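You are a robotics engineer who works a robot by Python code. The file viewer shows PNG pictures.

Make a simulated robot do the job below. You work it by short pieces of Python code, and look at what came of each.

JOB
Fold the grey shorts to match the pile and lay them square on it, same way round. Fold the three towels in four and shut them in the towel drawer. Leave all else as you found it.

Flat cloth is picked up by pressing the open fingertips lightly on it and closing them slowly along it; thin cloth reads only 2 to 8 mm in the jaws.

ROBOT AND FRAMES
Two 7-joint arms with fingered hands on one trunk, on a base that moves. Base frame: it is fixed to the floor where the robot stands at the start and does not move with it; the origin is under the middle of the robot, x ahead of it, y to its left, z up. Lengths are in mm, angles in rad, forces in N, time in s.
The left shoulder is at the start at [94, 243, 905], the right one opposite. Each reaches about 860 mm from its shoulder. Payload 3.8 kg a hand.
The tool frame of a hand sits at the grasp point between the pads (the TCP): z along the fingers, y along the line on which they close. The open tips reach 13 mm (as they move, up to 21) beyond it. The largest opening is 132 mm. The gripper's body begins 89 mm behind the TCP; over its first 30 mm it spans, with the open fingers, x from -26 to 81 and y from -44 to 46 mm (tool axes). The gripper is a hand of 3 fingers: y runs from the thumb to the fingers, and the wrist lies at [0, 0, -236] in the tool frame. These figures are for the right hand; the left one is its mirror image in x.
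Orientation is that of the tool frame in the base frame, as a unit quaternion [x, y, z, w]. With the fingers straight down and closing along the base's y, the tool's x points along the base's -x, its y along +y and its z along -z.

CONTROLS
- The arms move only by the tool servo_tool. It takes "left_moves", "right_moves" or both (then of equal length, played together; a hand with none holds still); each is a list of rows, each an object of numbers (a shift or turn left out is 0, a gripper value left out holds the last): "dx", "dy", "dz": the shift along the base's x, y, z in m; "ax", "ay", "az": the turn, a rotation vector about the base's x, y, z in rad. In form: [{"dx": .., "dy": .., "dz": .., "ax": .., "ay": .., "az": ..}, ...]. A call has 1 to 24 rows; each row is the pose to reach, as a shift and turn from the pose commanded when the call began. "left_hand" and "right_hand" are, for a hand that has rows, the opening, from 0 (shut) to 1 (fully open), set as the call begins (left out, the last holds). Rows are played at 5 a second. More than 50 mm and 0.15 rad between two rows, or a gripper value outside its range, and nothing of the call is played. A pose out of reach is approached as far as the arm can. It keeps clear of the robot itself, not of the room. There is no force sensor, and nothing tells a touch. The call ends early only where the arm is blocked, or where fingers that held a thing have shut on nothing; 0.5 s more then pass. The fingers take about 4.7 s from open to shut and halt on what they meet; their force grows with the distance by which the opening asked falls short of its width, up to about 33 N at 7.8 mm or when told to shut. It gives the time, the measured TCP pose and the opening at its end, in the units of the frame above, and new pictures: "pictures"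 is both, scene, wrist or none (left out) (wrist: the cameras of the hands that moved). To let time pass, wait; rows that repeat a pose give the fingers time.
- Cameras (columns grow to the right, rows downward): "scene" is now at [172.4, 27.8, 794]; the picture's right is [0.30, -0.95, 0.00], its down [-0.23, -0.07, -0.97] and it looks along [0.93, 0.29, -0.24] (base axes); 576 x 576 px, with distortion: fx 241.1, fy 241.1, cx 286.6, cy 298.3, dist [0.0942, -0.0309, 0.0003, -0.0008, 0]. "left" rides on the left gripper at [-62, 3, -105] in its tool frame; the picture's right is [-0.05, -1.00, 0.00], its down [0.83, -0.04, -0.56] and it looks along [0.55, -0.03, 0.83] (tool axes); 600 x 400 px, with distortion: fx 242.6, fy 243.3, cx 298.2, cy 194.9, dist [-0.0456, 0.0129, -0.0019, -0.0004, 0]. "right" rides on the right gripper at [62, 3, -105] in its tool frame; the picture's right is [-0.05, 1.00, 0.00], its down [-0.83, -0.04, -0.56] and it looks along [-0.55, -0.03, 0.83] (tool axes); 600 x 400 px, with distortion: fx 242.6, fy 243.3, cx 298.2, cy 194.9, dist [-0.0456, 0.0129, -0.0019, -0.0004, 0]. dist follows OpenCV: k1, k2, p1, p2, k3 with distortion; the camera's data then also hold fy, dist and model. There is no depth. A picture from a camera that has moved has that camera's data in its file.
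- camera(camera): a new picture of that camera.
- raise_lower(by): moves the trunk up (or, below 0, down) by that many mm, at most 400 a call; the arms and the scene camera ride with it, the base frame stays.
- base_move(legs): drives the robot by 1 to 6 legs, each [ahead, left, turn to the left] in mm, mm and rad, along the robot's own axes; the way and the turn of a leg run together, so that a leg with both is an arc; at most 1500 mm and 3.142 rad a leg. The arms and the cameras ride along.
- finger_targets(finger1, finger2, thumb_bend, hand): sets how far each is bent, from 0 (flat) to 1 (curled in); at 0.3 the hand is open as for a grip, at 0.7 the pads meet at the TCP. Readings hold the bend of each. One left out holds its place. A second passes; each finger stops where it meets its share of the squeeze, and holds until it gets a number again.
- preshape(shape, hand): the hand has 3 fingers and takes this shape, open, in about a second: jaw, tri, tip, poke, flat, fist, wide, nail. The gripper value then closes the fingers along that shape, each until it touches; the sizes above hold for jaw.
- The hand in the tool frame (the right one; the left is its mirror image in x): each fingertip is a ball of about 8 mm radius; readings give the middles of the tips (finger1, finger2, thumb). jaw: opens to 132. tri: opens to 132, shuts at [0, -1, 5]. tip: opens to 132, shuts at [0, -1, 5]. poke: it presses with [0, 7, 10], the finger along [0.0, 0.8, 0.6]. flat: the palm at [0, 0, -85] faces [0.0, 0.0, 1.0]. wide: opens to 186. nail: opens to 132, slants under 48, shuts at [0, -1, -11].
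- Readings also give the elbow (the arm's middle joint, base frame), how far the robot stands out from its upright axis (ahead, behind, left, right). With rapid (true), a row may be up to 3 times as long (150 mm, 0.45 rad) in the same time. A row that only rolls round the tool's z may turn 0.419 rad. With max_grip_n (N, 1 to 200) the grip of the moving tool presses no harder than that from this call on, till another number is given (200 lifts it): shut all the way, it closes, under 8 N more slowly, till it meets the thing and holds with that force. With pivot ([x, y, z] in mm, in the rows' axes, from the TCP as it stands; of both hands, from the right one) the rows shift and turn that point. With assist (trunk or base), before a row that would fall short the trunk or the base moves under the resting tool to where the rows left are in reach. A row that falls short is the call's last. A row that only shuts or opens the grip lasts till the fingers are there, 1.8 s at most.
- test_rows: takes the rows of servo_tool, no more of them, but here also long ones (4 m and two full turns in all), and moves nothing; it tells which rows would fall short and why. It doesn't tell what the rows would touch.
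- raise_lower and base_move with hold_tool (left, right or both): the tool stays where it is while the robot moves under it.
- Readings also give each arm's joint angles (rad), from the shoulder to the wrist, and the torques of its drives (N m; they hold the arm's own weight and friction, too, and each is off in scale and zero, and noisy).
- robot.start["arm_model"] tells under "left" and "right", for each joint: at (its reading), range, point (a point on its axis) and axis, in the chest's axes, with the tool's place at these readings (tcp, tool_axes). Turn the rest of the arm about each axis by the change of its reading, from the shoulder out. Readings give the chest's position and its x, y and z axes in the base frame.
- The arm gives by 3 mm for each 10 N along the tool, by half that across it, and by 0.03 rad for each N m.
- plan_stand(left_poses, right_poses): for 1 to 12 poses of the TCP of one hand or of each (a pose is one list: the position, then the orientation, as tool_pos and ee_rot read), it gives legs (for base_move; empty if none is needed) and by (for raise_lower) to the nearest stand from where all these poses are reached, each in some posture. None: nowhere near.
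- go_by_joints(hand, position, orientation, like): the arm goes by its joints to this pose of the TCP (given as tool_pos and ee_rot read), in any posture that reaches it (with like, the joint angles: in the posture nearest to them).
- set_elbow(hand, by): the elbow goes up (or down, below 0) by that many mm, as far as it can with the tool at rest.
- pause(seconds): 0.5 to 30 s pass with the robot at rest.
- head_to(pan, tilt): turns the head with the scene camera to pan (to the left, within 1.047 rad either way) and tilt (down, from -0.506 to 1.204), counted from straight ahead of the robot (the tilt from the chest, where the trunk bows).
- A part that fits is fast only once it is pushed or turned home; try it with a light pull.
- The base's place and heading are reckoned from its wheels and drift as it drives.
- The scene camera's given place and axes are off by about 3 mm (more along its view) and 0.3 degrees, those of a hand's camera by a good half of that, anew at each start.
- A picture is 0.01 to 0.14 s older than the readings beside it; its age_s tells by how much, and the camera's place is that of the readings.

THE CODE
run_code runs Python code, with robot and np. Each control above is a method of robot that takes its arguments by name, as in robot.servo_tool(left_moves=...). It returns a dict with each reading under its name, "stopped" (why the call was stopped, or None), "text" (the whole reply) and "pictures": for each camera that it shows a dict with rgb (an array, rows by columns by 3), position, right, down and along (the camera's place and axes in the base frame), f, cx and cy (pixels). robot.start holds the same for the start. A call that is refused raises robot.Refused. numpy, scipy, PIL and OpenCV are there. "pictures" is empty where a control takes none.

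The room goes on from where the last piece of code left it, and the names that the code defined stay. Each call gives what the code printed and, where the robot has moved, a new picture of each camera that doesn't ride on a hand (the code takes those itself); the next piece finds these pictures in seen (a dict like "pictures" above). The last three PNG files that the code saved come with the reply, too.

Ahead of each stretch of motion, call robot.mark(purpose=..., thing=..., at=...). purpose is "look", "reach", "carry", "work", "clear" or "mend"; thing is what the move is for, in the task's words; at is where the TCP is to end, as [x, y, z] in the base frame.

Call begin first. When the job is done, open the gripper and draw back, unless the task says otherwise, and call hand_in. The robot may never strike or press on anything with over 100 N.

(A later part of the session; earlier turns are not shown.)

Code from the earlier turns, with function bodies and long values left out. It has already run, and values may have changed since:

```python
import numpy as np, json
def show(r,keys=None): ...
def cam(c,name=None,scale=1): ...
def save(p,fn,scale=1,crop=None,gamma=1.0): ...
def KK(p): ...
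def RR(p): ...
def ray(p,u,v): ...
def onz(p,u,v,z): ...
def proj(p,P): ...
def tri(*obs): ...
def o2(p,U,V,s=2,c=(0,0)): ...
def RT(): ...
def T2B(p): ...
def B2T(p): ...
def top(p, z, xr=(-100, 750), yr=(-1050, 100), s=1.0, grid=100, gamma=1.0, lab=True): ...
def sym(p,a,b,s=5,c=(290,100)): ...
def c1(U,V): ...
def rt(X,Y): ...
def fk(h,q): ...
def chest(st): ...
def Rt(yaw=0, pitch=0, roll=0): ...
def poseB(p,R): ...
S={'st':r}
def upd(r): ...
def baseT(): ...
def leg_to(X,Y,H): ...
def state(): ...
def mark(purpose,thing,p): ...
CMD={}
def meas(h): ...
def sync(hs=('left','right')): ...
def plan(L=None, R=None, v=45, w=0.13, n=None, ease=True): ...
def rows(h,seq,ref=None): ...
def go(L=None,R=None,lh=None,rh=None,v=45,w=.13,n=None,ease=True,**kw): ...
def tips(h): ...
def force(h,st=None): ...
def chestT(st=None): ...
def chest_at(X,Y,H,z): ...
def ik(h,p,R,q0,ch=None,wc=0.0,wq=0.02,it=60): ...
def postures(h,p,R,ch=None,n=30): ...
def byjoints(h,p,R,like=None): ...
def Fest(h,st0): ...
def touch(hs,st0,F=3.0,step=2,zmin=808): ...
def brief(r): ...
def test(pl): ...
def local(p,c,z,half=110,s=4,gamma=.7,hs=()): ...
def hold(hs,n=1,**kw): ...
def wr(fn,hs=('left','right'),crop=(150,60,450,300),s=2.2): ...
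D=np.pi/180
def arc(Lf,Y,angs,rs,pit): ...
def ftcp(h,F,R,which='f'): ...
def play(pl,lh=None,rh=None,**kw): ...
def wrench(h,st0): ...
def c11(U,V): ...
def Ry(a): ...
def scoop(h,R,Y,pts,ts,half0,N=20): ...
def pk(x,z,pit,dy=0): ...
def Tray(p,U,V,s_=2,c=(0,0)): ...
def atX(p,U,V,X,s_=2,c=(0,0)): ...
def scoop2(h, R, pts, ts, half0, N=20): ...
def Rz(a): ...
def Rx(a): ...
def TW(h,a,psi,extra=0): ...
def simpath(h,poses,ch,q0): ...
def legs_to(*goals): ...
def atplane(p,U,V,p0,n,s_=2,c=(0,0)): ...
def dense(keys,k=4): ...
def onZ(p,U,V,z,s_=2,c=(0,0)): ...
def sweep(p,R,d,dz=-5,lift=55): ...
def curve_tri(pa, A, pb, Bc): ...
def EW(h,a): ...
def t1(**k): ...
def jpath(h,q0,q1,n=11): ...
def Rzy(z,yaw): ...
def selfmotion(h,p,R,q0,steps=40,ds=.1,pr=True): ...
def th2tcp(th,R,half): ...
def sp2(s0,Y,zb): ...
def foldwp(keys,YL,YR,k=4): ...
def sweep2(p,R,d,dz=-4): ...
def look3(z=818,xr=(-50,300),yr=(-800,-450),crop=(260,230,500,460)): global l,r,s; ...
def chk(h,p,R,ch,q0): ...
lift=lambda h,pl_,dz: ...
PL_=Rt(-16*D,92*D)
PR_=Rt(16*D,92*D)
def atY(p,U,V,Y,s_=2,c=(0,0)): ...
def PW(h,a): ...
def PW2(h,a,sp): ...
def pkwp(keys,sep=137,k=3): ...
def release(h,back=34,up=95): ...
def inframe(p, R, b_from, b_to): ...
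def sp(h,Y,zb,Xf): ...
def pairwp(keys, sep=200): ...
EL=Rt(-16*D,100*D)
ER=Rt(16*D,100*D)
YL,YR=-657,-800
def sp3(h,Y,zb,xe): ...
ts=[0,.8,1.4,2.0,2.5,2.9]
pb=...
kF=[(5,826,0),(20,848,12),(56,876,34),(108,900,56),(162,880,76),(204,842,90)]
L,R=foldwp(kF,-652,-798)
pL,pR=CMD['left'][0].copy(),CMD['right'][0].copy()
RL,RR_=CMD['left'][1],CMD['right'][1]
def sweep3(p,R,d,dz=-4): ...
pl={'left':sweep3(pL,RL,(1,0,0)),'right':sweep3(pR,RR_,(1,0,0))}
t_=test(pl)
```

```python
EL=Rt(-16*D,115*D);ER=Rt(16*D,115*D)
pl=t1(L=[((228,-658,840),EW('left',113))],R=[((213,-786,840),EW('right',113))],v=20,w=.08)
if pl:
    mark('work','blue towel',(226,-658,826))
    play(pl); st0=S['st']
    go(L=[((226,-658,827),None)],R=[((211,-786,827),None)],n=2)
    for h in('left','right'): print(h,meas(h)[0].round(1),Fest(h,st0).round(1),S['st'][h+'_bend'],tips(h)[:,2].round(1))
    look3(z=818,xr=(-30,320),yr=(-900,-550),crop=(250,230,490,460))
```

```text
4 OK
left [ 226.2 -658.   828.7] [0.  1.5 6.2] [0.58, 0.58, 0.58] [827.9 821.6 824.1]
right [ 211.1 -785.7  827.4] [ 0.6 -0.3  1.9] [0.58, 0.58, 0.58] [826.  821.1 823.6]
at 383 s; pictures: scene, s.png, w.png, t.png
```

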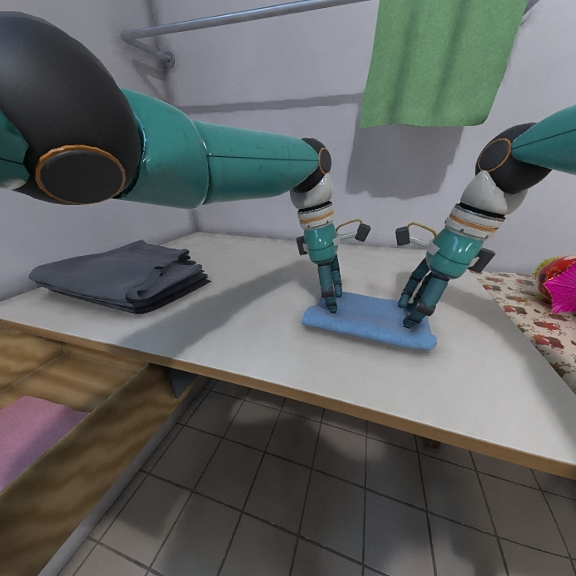

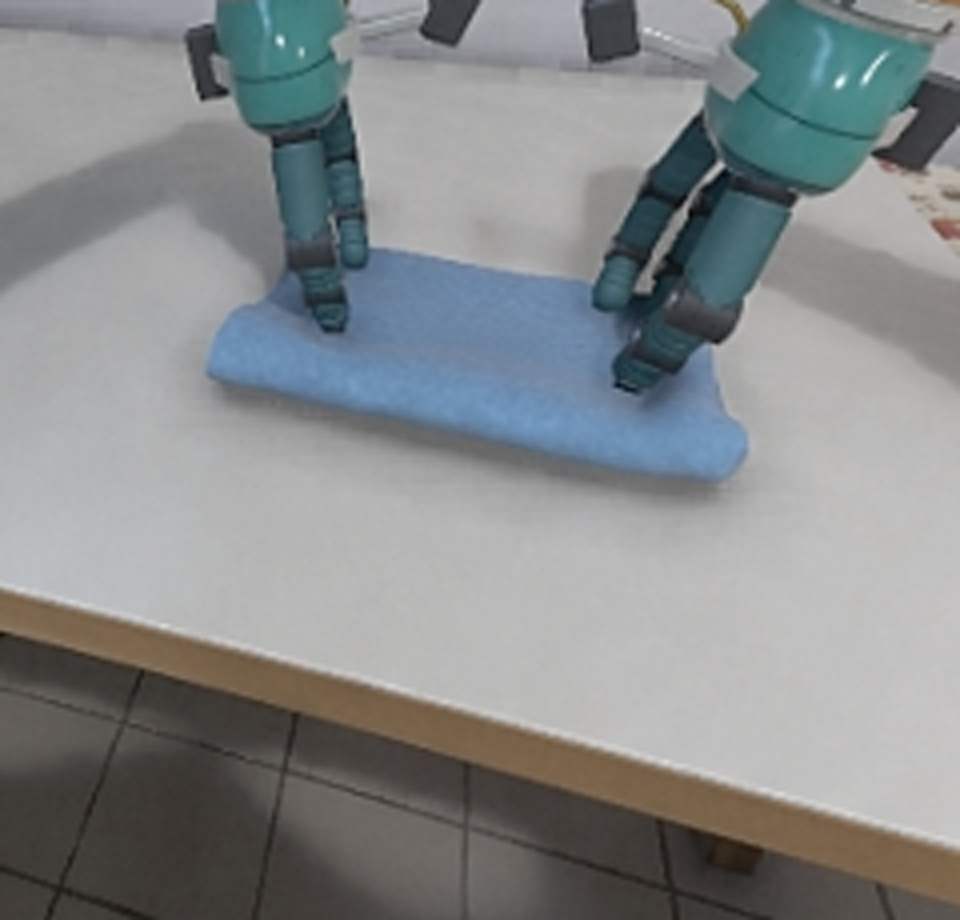

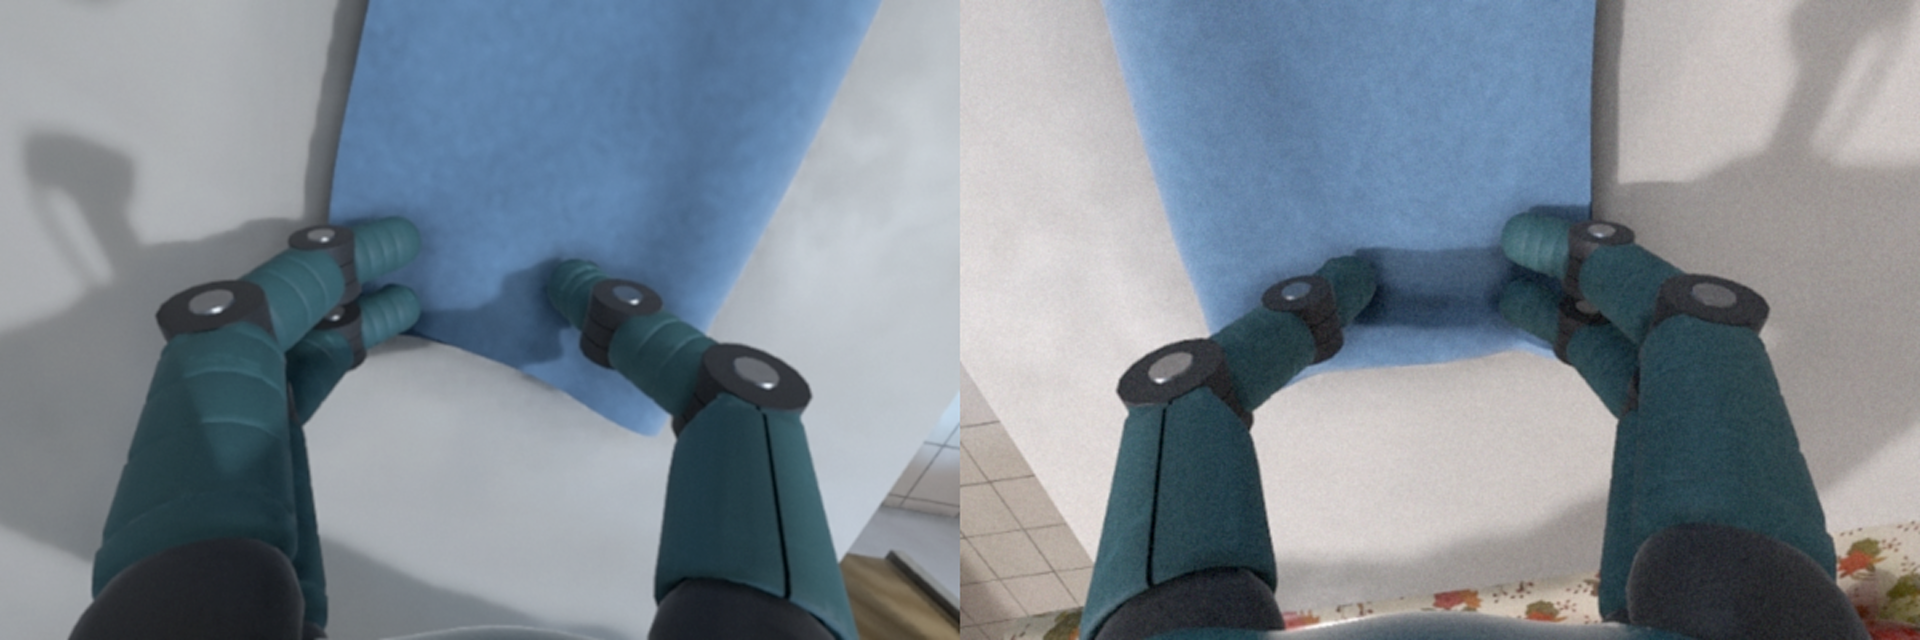

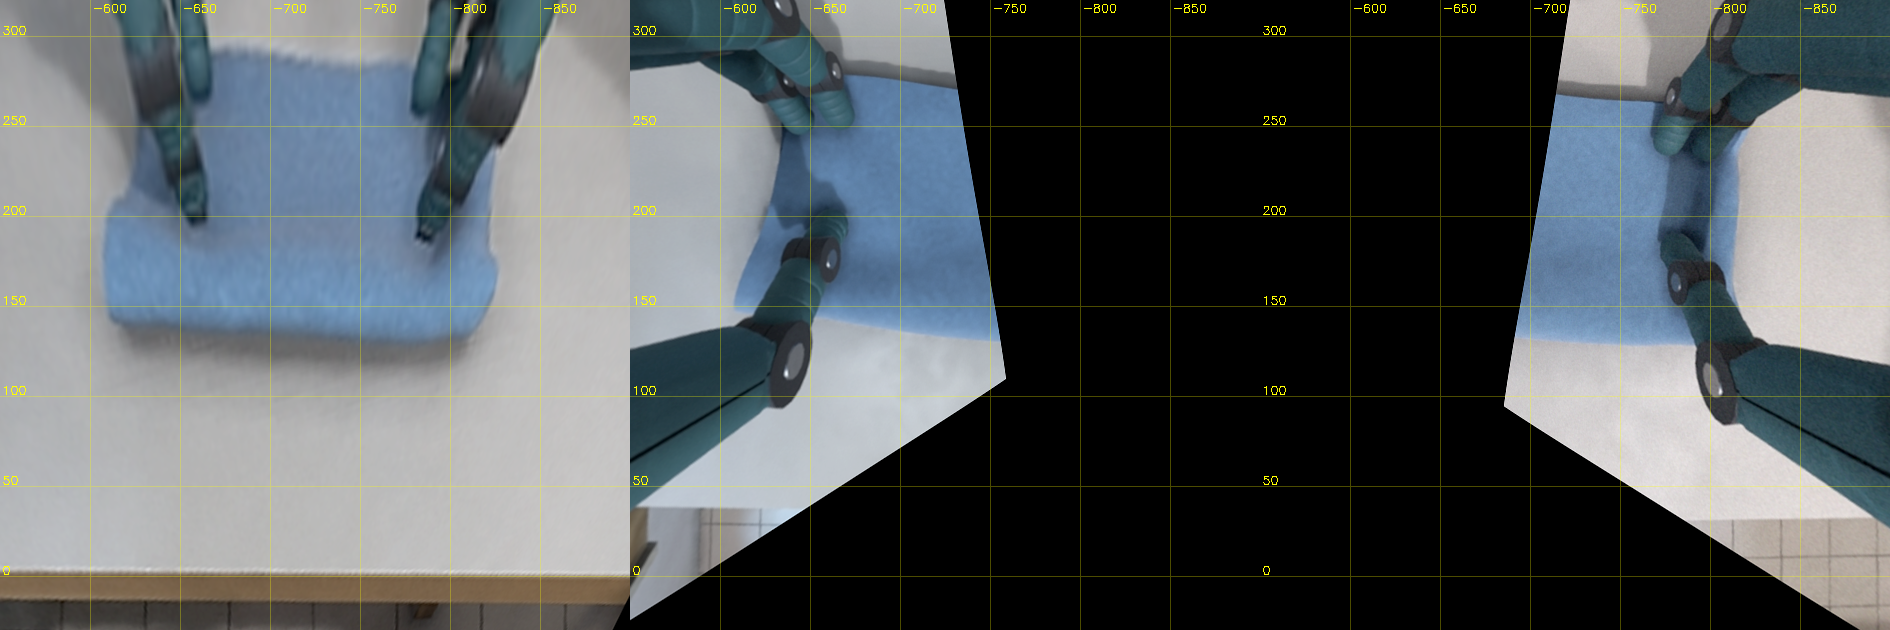

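```python
pa=plan(L=[((55,-656,827),None)],R=[((55,-785,825.5),None)],v=18)
t_=test(pa)
if 'every row' in t_['text']:
    mark('carry','blue towel',(55,-656,827))
    print(play(pa));print([meas(h)[0].round(1) for h in('left','right')])
    pl=t1(L=[((55,-656,848),None),((10,-650,874),PW('left',78)),((-50,-642,850),PW('left',42)),((-80,-638,808),PL_)],R=[((55,-785,848),None),((10,-792,874),PW('right',78)),((-50,-800,850),PW('right',42)),((-80,-802,808),PR_)],v=30,w=.135)
    if pl:
        mark('reach','blue towel',(-80,-638,808))
        print(play(pl,lh=.55,rh=.55));state()
    s=cam('scene');l=cam('left');r=cam('right');save(l,'l.png',2,gamma=.8);save(r,'r.png',2,gamma=.8);save(s,'s.png',2,gamma=.8)
```

```text
11 rows: every row is in reach
True
[array([  55. , -656.3,  828.7]), array([  54.7, -784.7,  827.9])]
14 OK
True
t 389.2 base [-402.962 -719.759   -0.001] chest [-414.759 -719.607 1179.9  ] bow 0.14 out [340.0, 280.0, 480.0, 460.0]
  left [ -80.7 -638.3  808.3] z [ 0.96 -0.28  0.04] y [-0.04  0.01  1.  ] w 73.7 elb [-400. -306.  901.] q [ 0.07  0.64 -1.2   1.94 -1.63 -1.    1.89]
  right [ -79.9 -802.4  808.2] z [0.96 0.27 0.03] y [-0.03 -0.01  1.  ] w 72.2 elb [ -209. -1107.   948.] q [ 0.74  0.63 -1.97  1.94 -1.23 -1.72  1.99]
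at 389 s; pictures: scene, l.png, r.png, s.png
```

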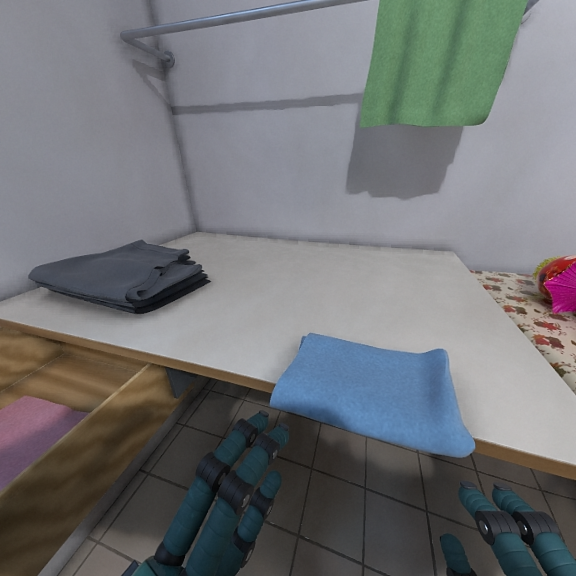

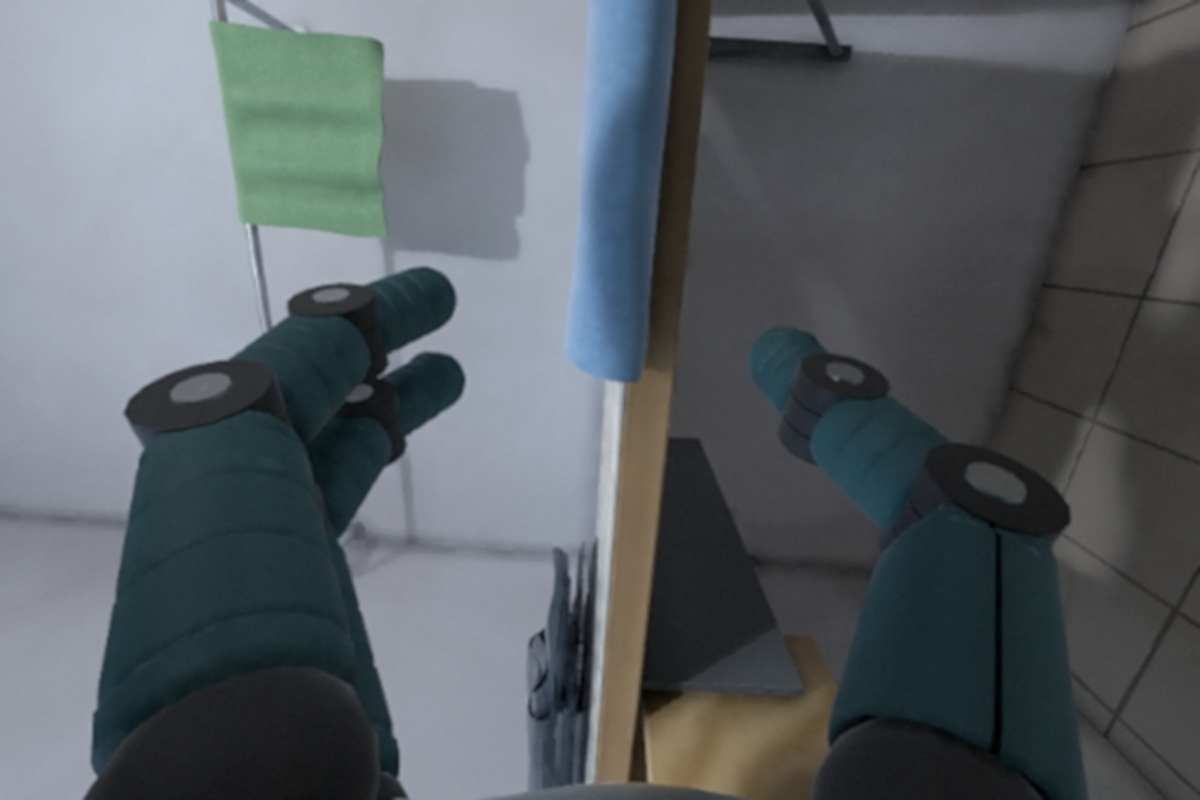

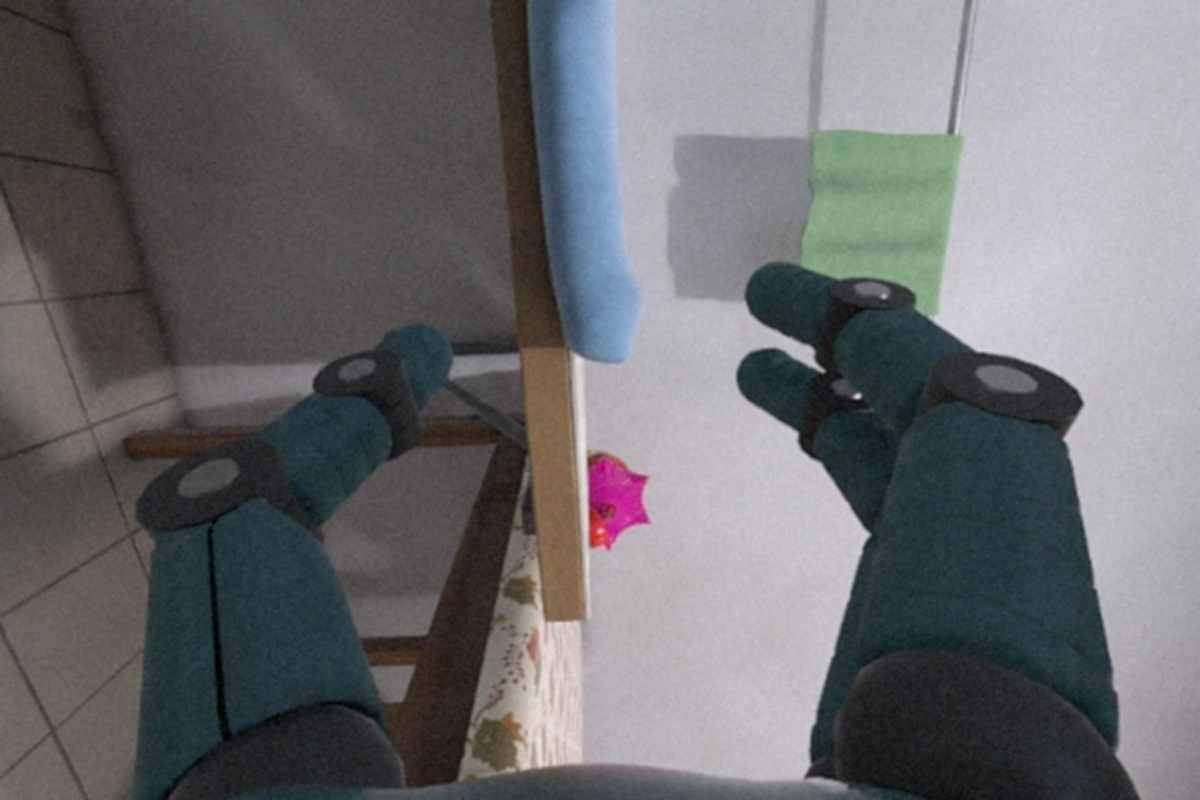

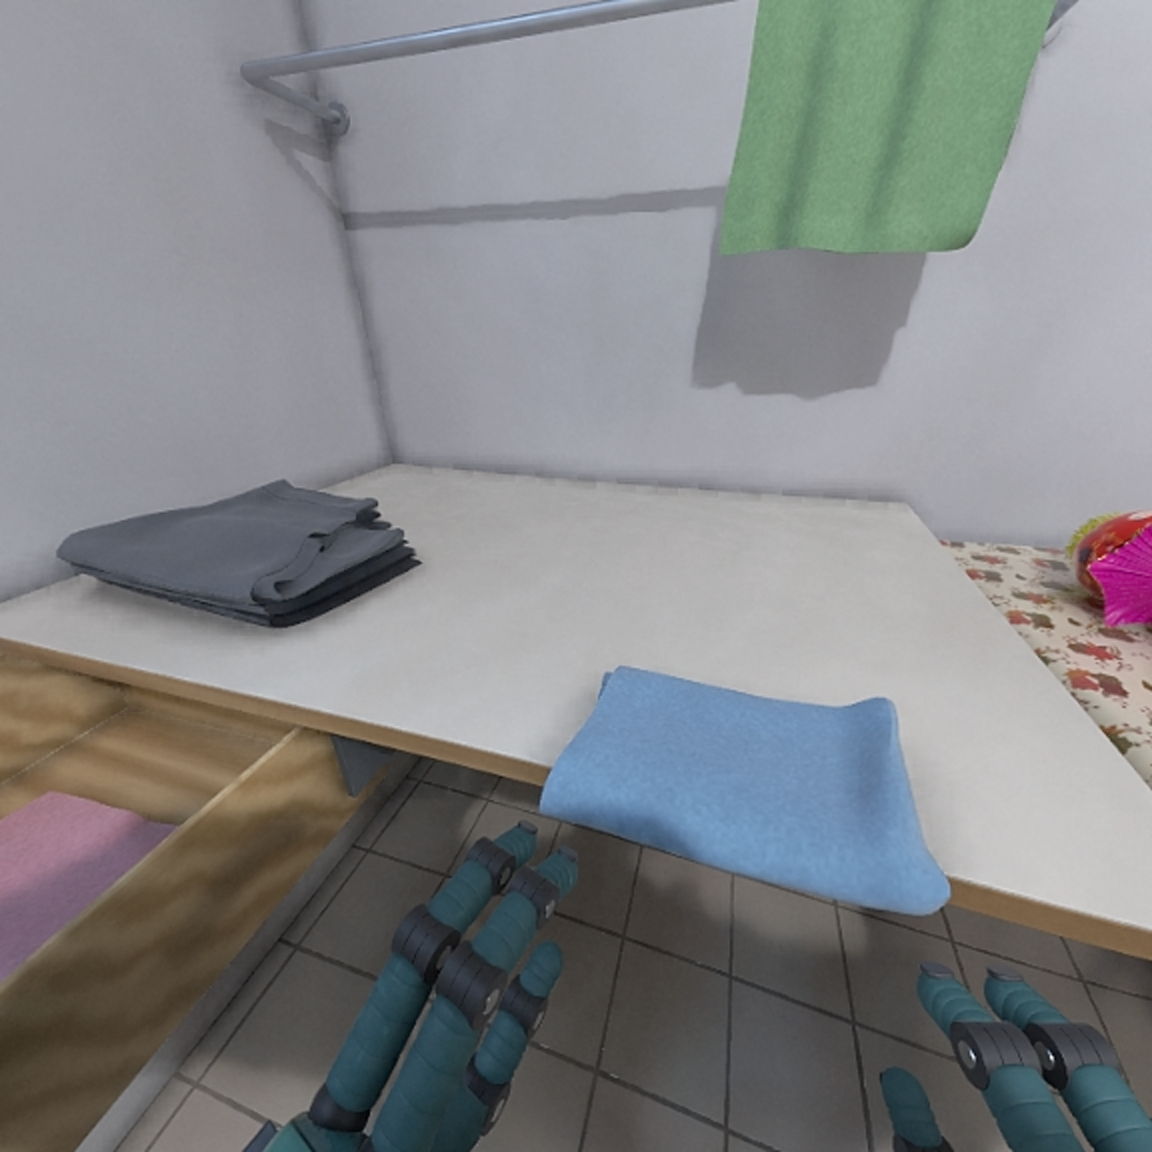

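```python
Xl,e=tri(o2(l,618,380),o2(s,542,803));Xr,e2=tri(o2(r,610,361),o2(s,944,899));Xl,Xr=B2T(Xl),B2T(Xr);print(Xl.round(),e,Xr.round(),e2)
gL,gR=np.array([0,-650,806.]),np.array([0,-787,806.])
if abs(Xl[1]+608)<12 and abs(Xr[1]+820)<12 and Xl[0]<-10:
    pa=plan(L=[(gL,PL_)],R=[(gR,PR_)],v=24)
    pl={h:pa[h]+[pa[h][-1]]*9 for h in pa}
    if 'every row' in test(pl)['text']:
        mark('reach','blue towel',gL)
        print(play(pl,lh=0,rh=0,max_grip_n=28));print(S['st']['left_grip_width'],S['st']['right_grip_width'])
        wr('w0.png',crop=(100,0,500,330),s=1.6)
        pl=t1(L=[(gL+[0,0,40],PW('left',4)),(gL+[5,0,128],PW('left',15))],R=[(gR+[0,0,40],PW('right',4)),(gR+[5,0,128],PW('right',15))],v=24)
        if pl:
            mark('carry','blue towel',gL+[5,0,128])
            print(play(pl));state();wr('w.png',crop=(0,0,600,400),s=1.5)
```

```text
[ -10. -612.  799.] [array([-0.3,  2.1]), array([1.4, 0.1])] [  -9. -822.  813.] [array([0.2, 0.6]), array([-0.7, -0.2])]
14 rows: every row is in reach
True
3.8 15.3
7 OK
True
t 394.4 base [-402.962 -719.759   -0.001] chest [-415.297 -719.582 1180.7  ] bow 0.14 out [430.0, 280.0, 490.0, 490.0]
  left [   4.5 -650.   933.6] z [ 0.94 -0.28 -0.21] y [0.22 0.   0.98] w 4.2 elb [-304. -306.  916.] q [ 0.34  0.65 -0.97  2.4  -0.62 -1.14  1.18]
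  right [   5.1 -787.   934.3] z [ 0.94  0.27 -0.21] y [ 0.22 -0.01  0.97] w 14.5 elb [ -137. -1132.  1051.] q [ 1.06  0.82 -1.69  2.41 -0.58 -1.6   1.81]
at 395 s; pictures: scene, w0.png, w.png
```

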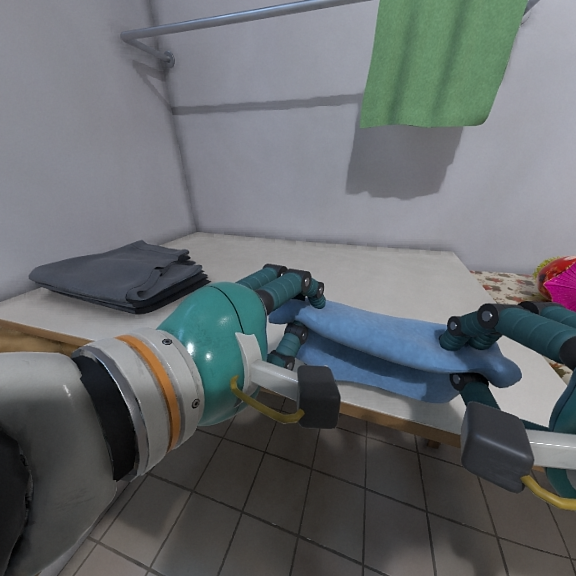

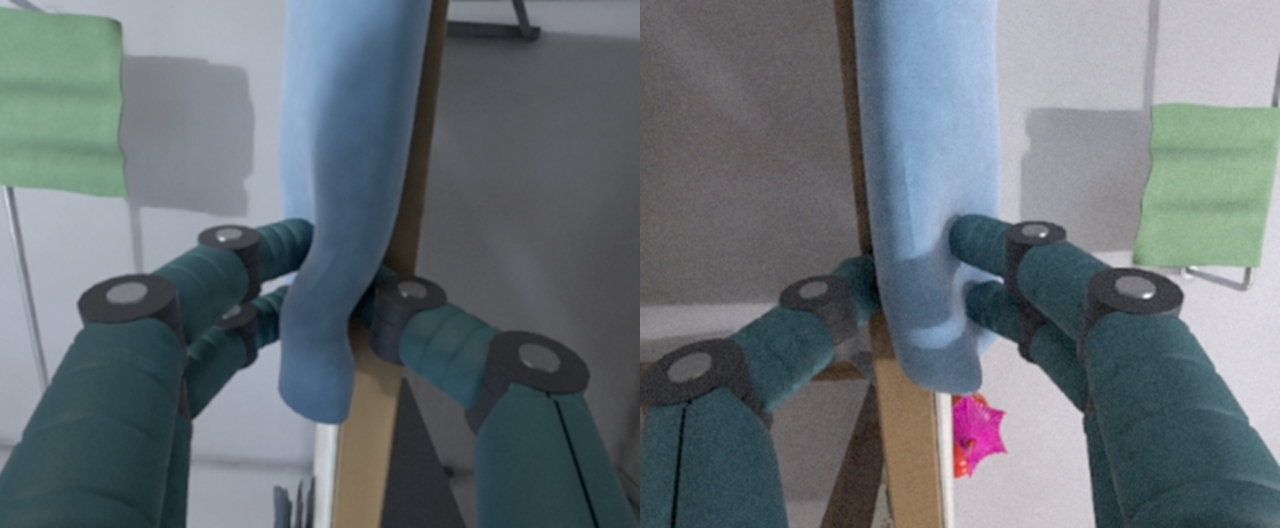

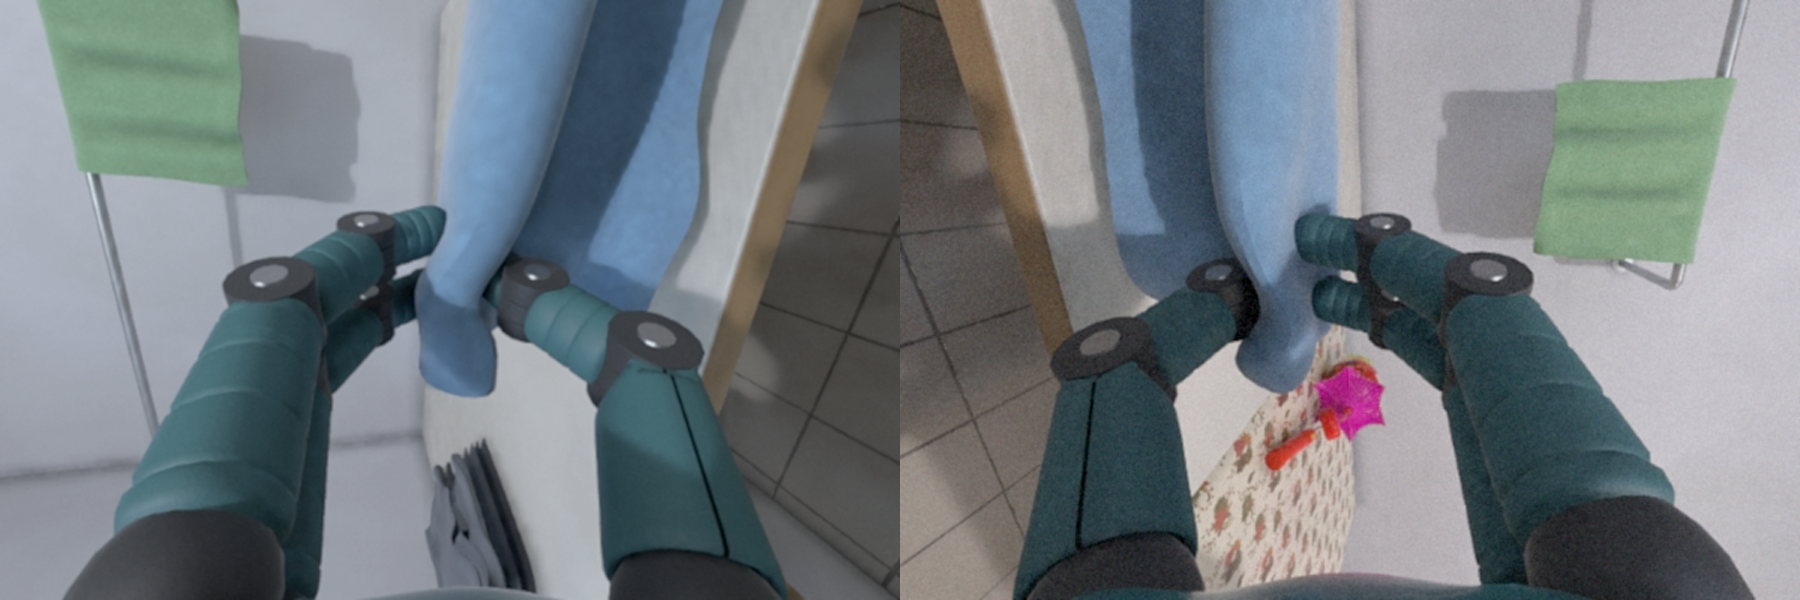

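```python
mark('carry','blue towel',(-52,-135,815))
upd(robot.base_move(legs=legs_to((-505,-595,0.48)))); upd(robot.raise_lower(by=-45)); sync(); state()
c0=(CMD['left'][0]+CMD['right'][0])/2;d=CMD['left'][0]-CMD['right'][0];psi0=np.degrees(np.arctan2(-d[0],d[1]));print(c0,psi0)
k0=(*c0,psi0,15,16)
kC=[k0,(-105,-270,895,8,24,15),(-68,-207,868,0,37,13),(-54,-204,812,0,44,12)]
kP=[(-52,-204,778,0,46,12),(-72,-204,748,0,53,12),(-107,-204,718,0,64,12),(-127,-204,700,0,72,12),(-162,-204,700,0,72,12)]
L,R=pkwp(kC+kP)
if t1(L=L,R=R):
    L,R=pkwp(kC);pl=plan(L,R,v=32,w=.11)
    print(play(pl));state()
    s=cam('scene');l=cam('left');r=cam('right');save(s,'s.png',2,gamma=.8);wr('w.png',crop=(0,0,600,400),s=1.5)
```

```text
t 398.3 base [-505.299 -596.119    0.473] chest [-487.048 -588.008 1136.6  ] bow 0.33 out [430.0, 280.0, 370.0, 450.0]
  left [-175.6 -349.7  890.5] z [ 0.96  0.18 -0.22] y [0.2  0.11 0.97] w 4.4 elb [-671. -348.  820.] q [ 0.02  0.22 -0.6   2.47 -0.48 -0.82  0.5 ]
  right [-112.5 -471.5  889.4] z [ 0.71  0.67 -0.22] y [0.21 0.1  0.97] w 14.1 elb [-285. -909.  835.] q [ 0.26  0.51 -0.81  2.48 -0.66 -1.05  0.93]
[-144.049 -410.592  889.95 ] 27.422283938437054
14 OK
True
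t 401.2 base [-505.299 -596.119    0.473] chest [-487.299 -588.2   1136.8  ] bow 0.32 out [640.0, 280.0, 560.0, 320.0]
  left [ -53.9 -135.6  810.6] z [ 0.73 -0.21 -0.65] y [0.67 0.01 0.74] w 4.6 elb [-520.  -59. 1015.] q [ 0.94  1.1  -0.79  1.65  1.33 -0.58  0.03]
  right [ -53.6 -272.1  811.7] z [ 0.73  0.21 -0.65] y [ 0.67 -0.01  0.75] w 14.3 elb [-263. -604.  877.] q [ 0.91 -0.22 -0.63  1.43 -0.59 -1.56  1.22]
at 403 s; pictures: scene, s.png, w.png
```

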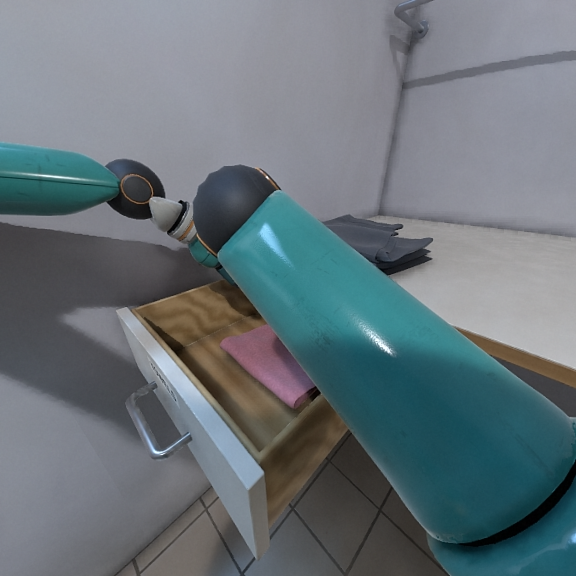

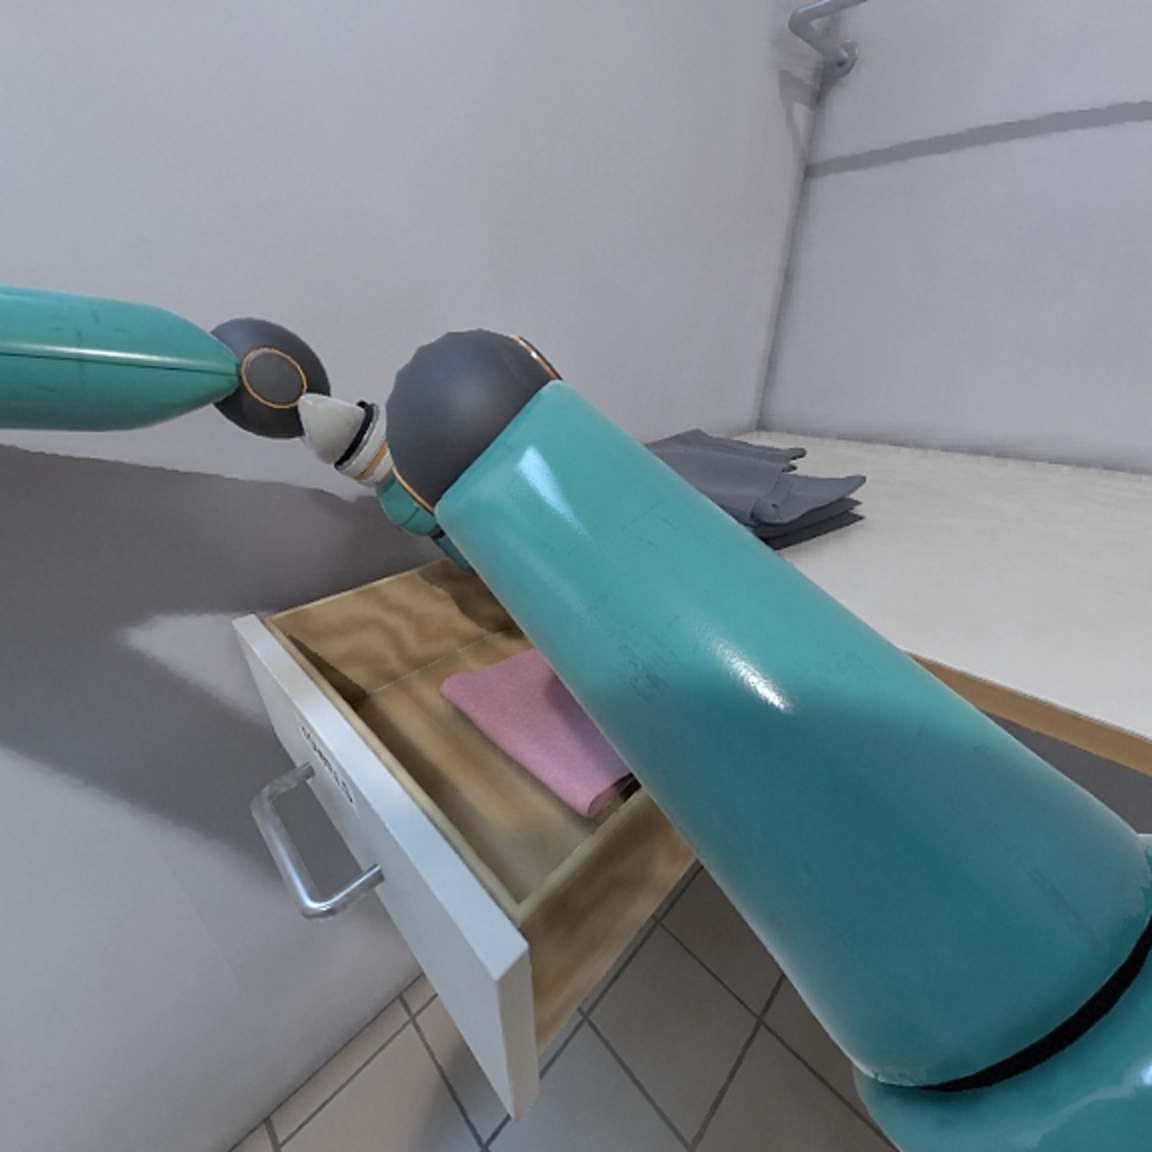

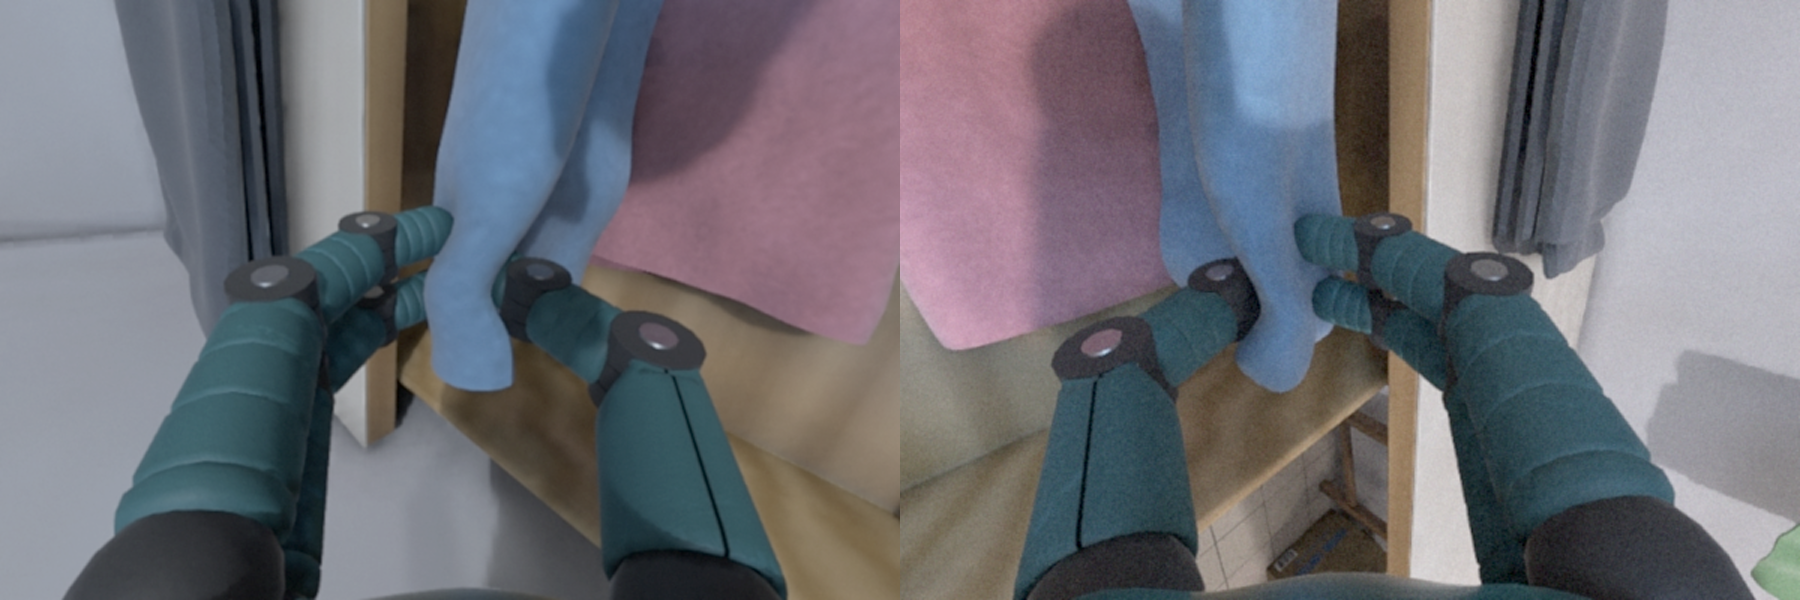

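```python
a=[onZ(l,U,V,767,1.5) for U,V in((402,383),(600,548))];b_=[onZ(r,U-900,V,767,1.5) for U,V in((1388,385),(1200,530))]
print(np.round(a),np.round(b_));yc=(a[1][1]+b_[1][1])/2;print(yc)
print('pink crease corners',onZ(l,867,345,660,1.5).round(),onZ(r,945-900,349,660,1.5).round())
kP=[(-54,-204,812,0,44,12),(-36,yc,787,0,44,12),(-46,yc,768,0,47,12),(-80,yc,742,0,55,12),(-118,yc,715,0,67,12),(-138,yc,700,0,75,12)]
L,R=pkwp(kP);pl=t1(L=L,R=R,v=16,w=.09)
if pl and abs(yc+204)<12:
    mark('carry','blue towel',L[-1][0])
    print(play(pl));state()
    s=cam('scene');save(s,'s.png',4,crop=(120,220,400,480),gamma=.7);wr('w.png',crop=(0,0,600,400),s=1.5)
```

```text
[[  30.  -25.  767.]
 [-113.  -20.  767.]] [[  26. -384.  767.]
 [-109. -382.  767.]]
-201.1056629732525
pink crease corners [-166. -107.  660.] [-162. -306.  660.]
12 OK
True
t 406.0 base [-505.299 -596.119    0.473] chest [-487.204 -588.168 1136.6  ] bow 0.33 out [590.0, 280.0, 540.0, 320.0]
  left [-137.4 -133.6  698.6] z [ 0.29 -0.2  -0.94] y [0.96 0.01 0.29] w 4.6 elb [-489.  -66. 1011.] q [ 1.03  1.04 -0.98  1.48  1.4  -0.97  0.06]
  right [-137.8 -269.5  700. ] z [ 0.29  0.21 -0.93] y [ 0.95 -0.01  0.3 ] w 14.3 elb [-263. -609.  873.] q [ 0.89 -0.21 -0.6   1.29 -0.09 -1.56  1.34]
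at 406 s; pictures: scene, s.png, w.png
```

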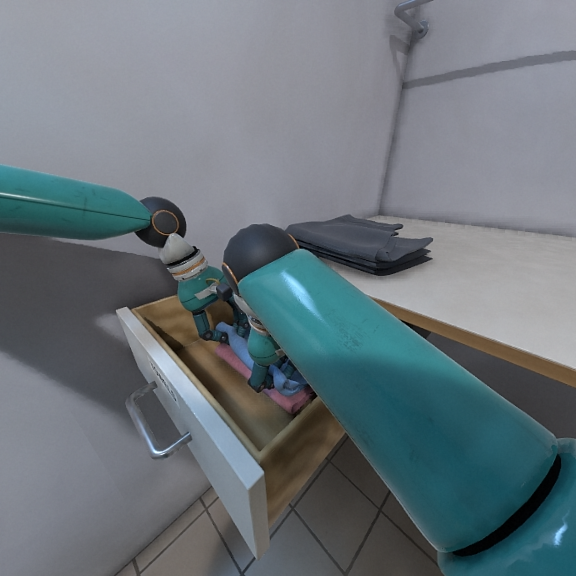

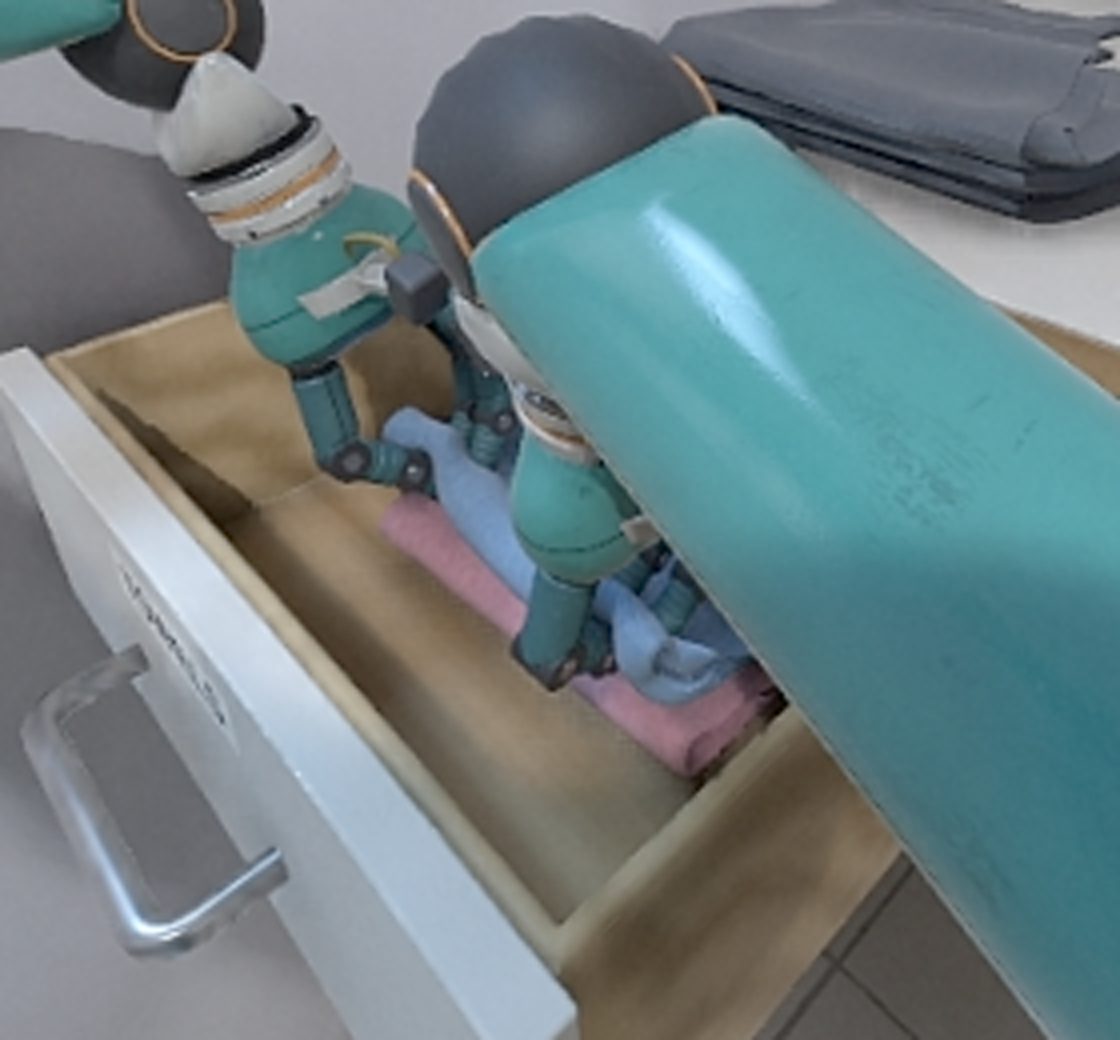

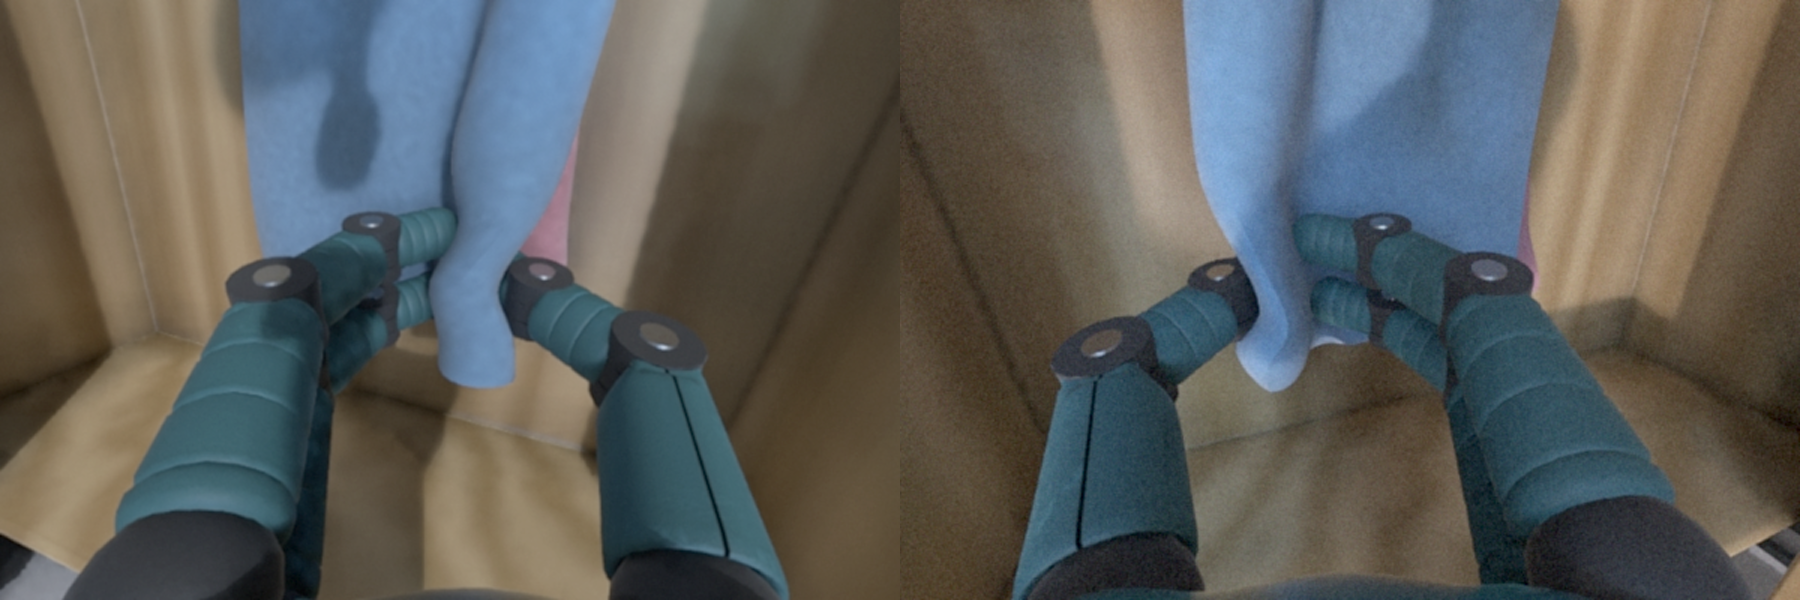

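```python
mark('clear','blue towel',(-150,-134,790))
upd(robot.set_elbow(hand='left',by=-110))
pl={h:release(h,up=85) for h in('left','right')}
t_=test(pl)
if 'every row' in t_['text']:
    print(play(pl,lh=.33,rh=.38));state()
    s=cam('scene');l=cam('left');r=cam('right');save(s,'s.png',4,crop=(120,220,400,480),gamma=.7);wr('w.png',crop=(0,0,600,400),s=1.5)
    save(np.hstack([top(p,684,(-280,100),(-390,-10),1.6,grid=50,gamma=.7) for p in (s,l,r)]),'t.png')
```

```text
10 rows: every row is in reach
True
t 410.0 base [-505.299 -596.119    0.473] chest [-487.204 -588.168 1136.2  ] bow 0.33 out [590.0, 280.0, 510.0, 320.0]
  left [-149.6 -133.8  783.6] z [ 0.29 -0.21 -0.94] y [0.96 0.01 0.29] w 44.9 elb [-505. -113.  928.] q [ 0.77  0.76 -0.21  1.66  1.06 -1.61  0.  ]
  right [-150.2 -269.8  784.5] z [ 0.29  0.21 -0.93] y [ 0.96 -0.    0.29] w 50.4 elb [-248. -594.  890.] q [ 0.99 -0.21 -0.6   1.48 -0.03 -1.81  1.36]
at 410 s; pictures: scene, s.png, w.png, t.png
```

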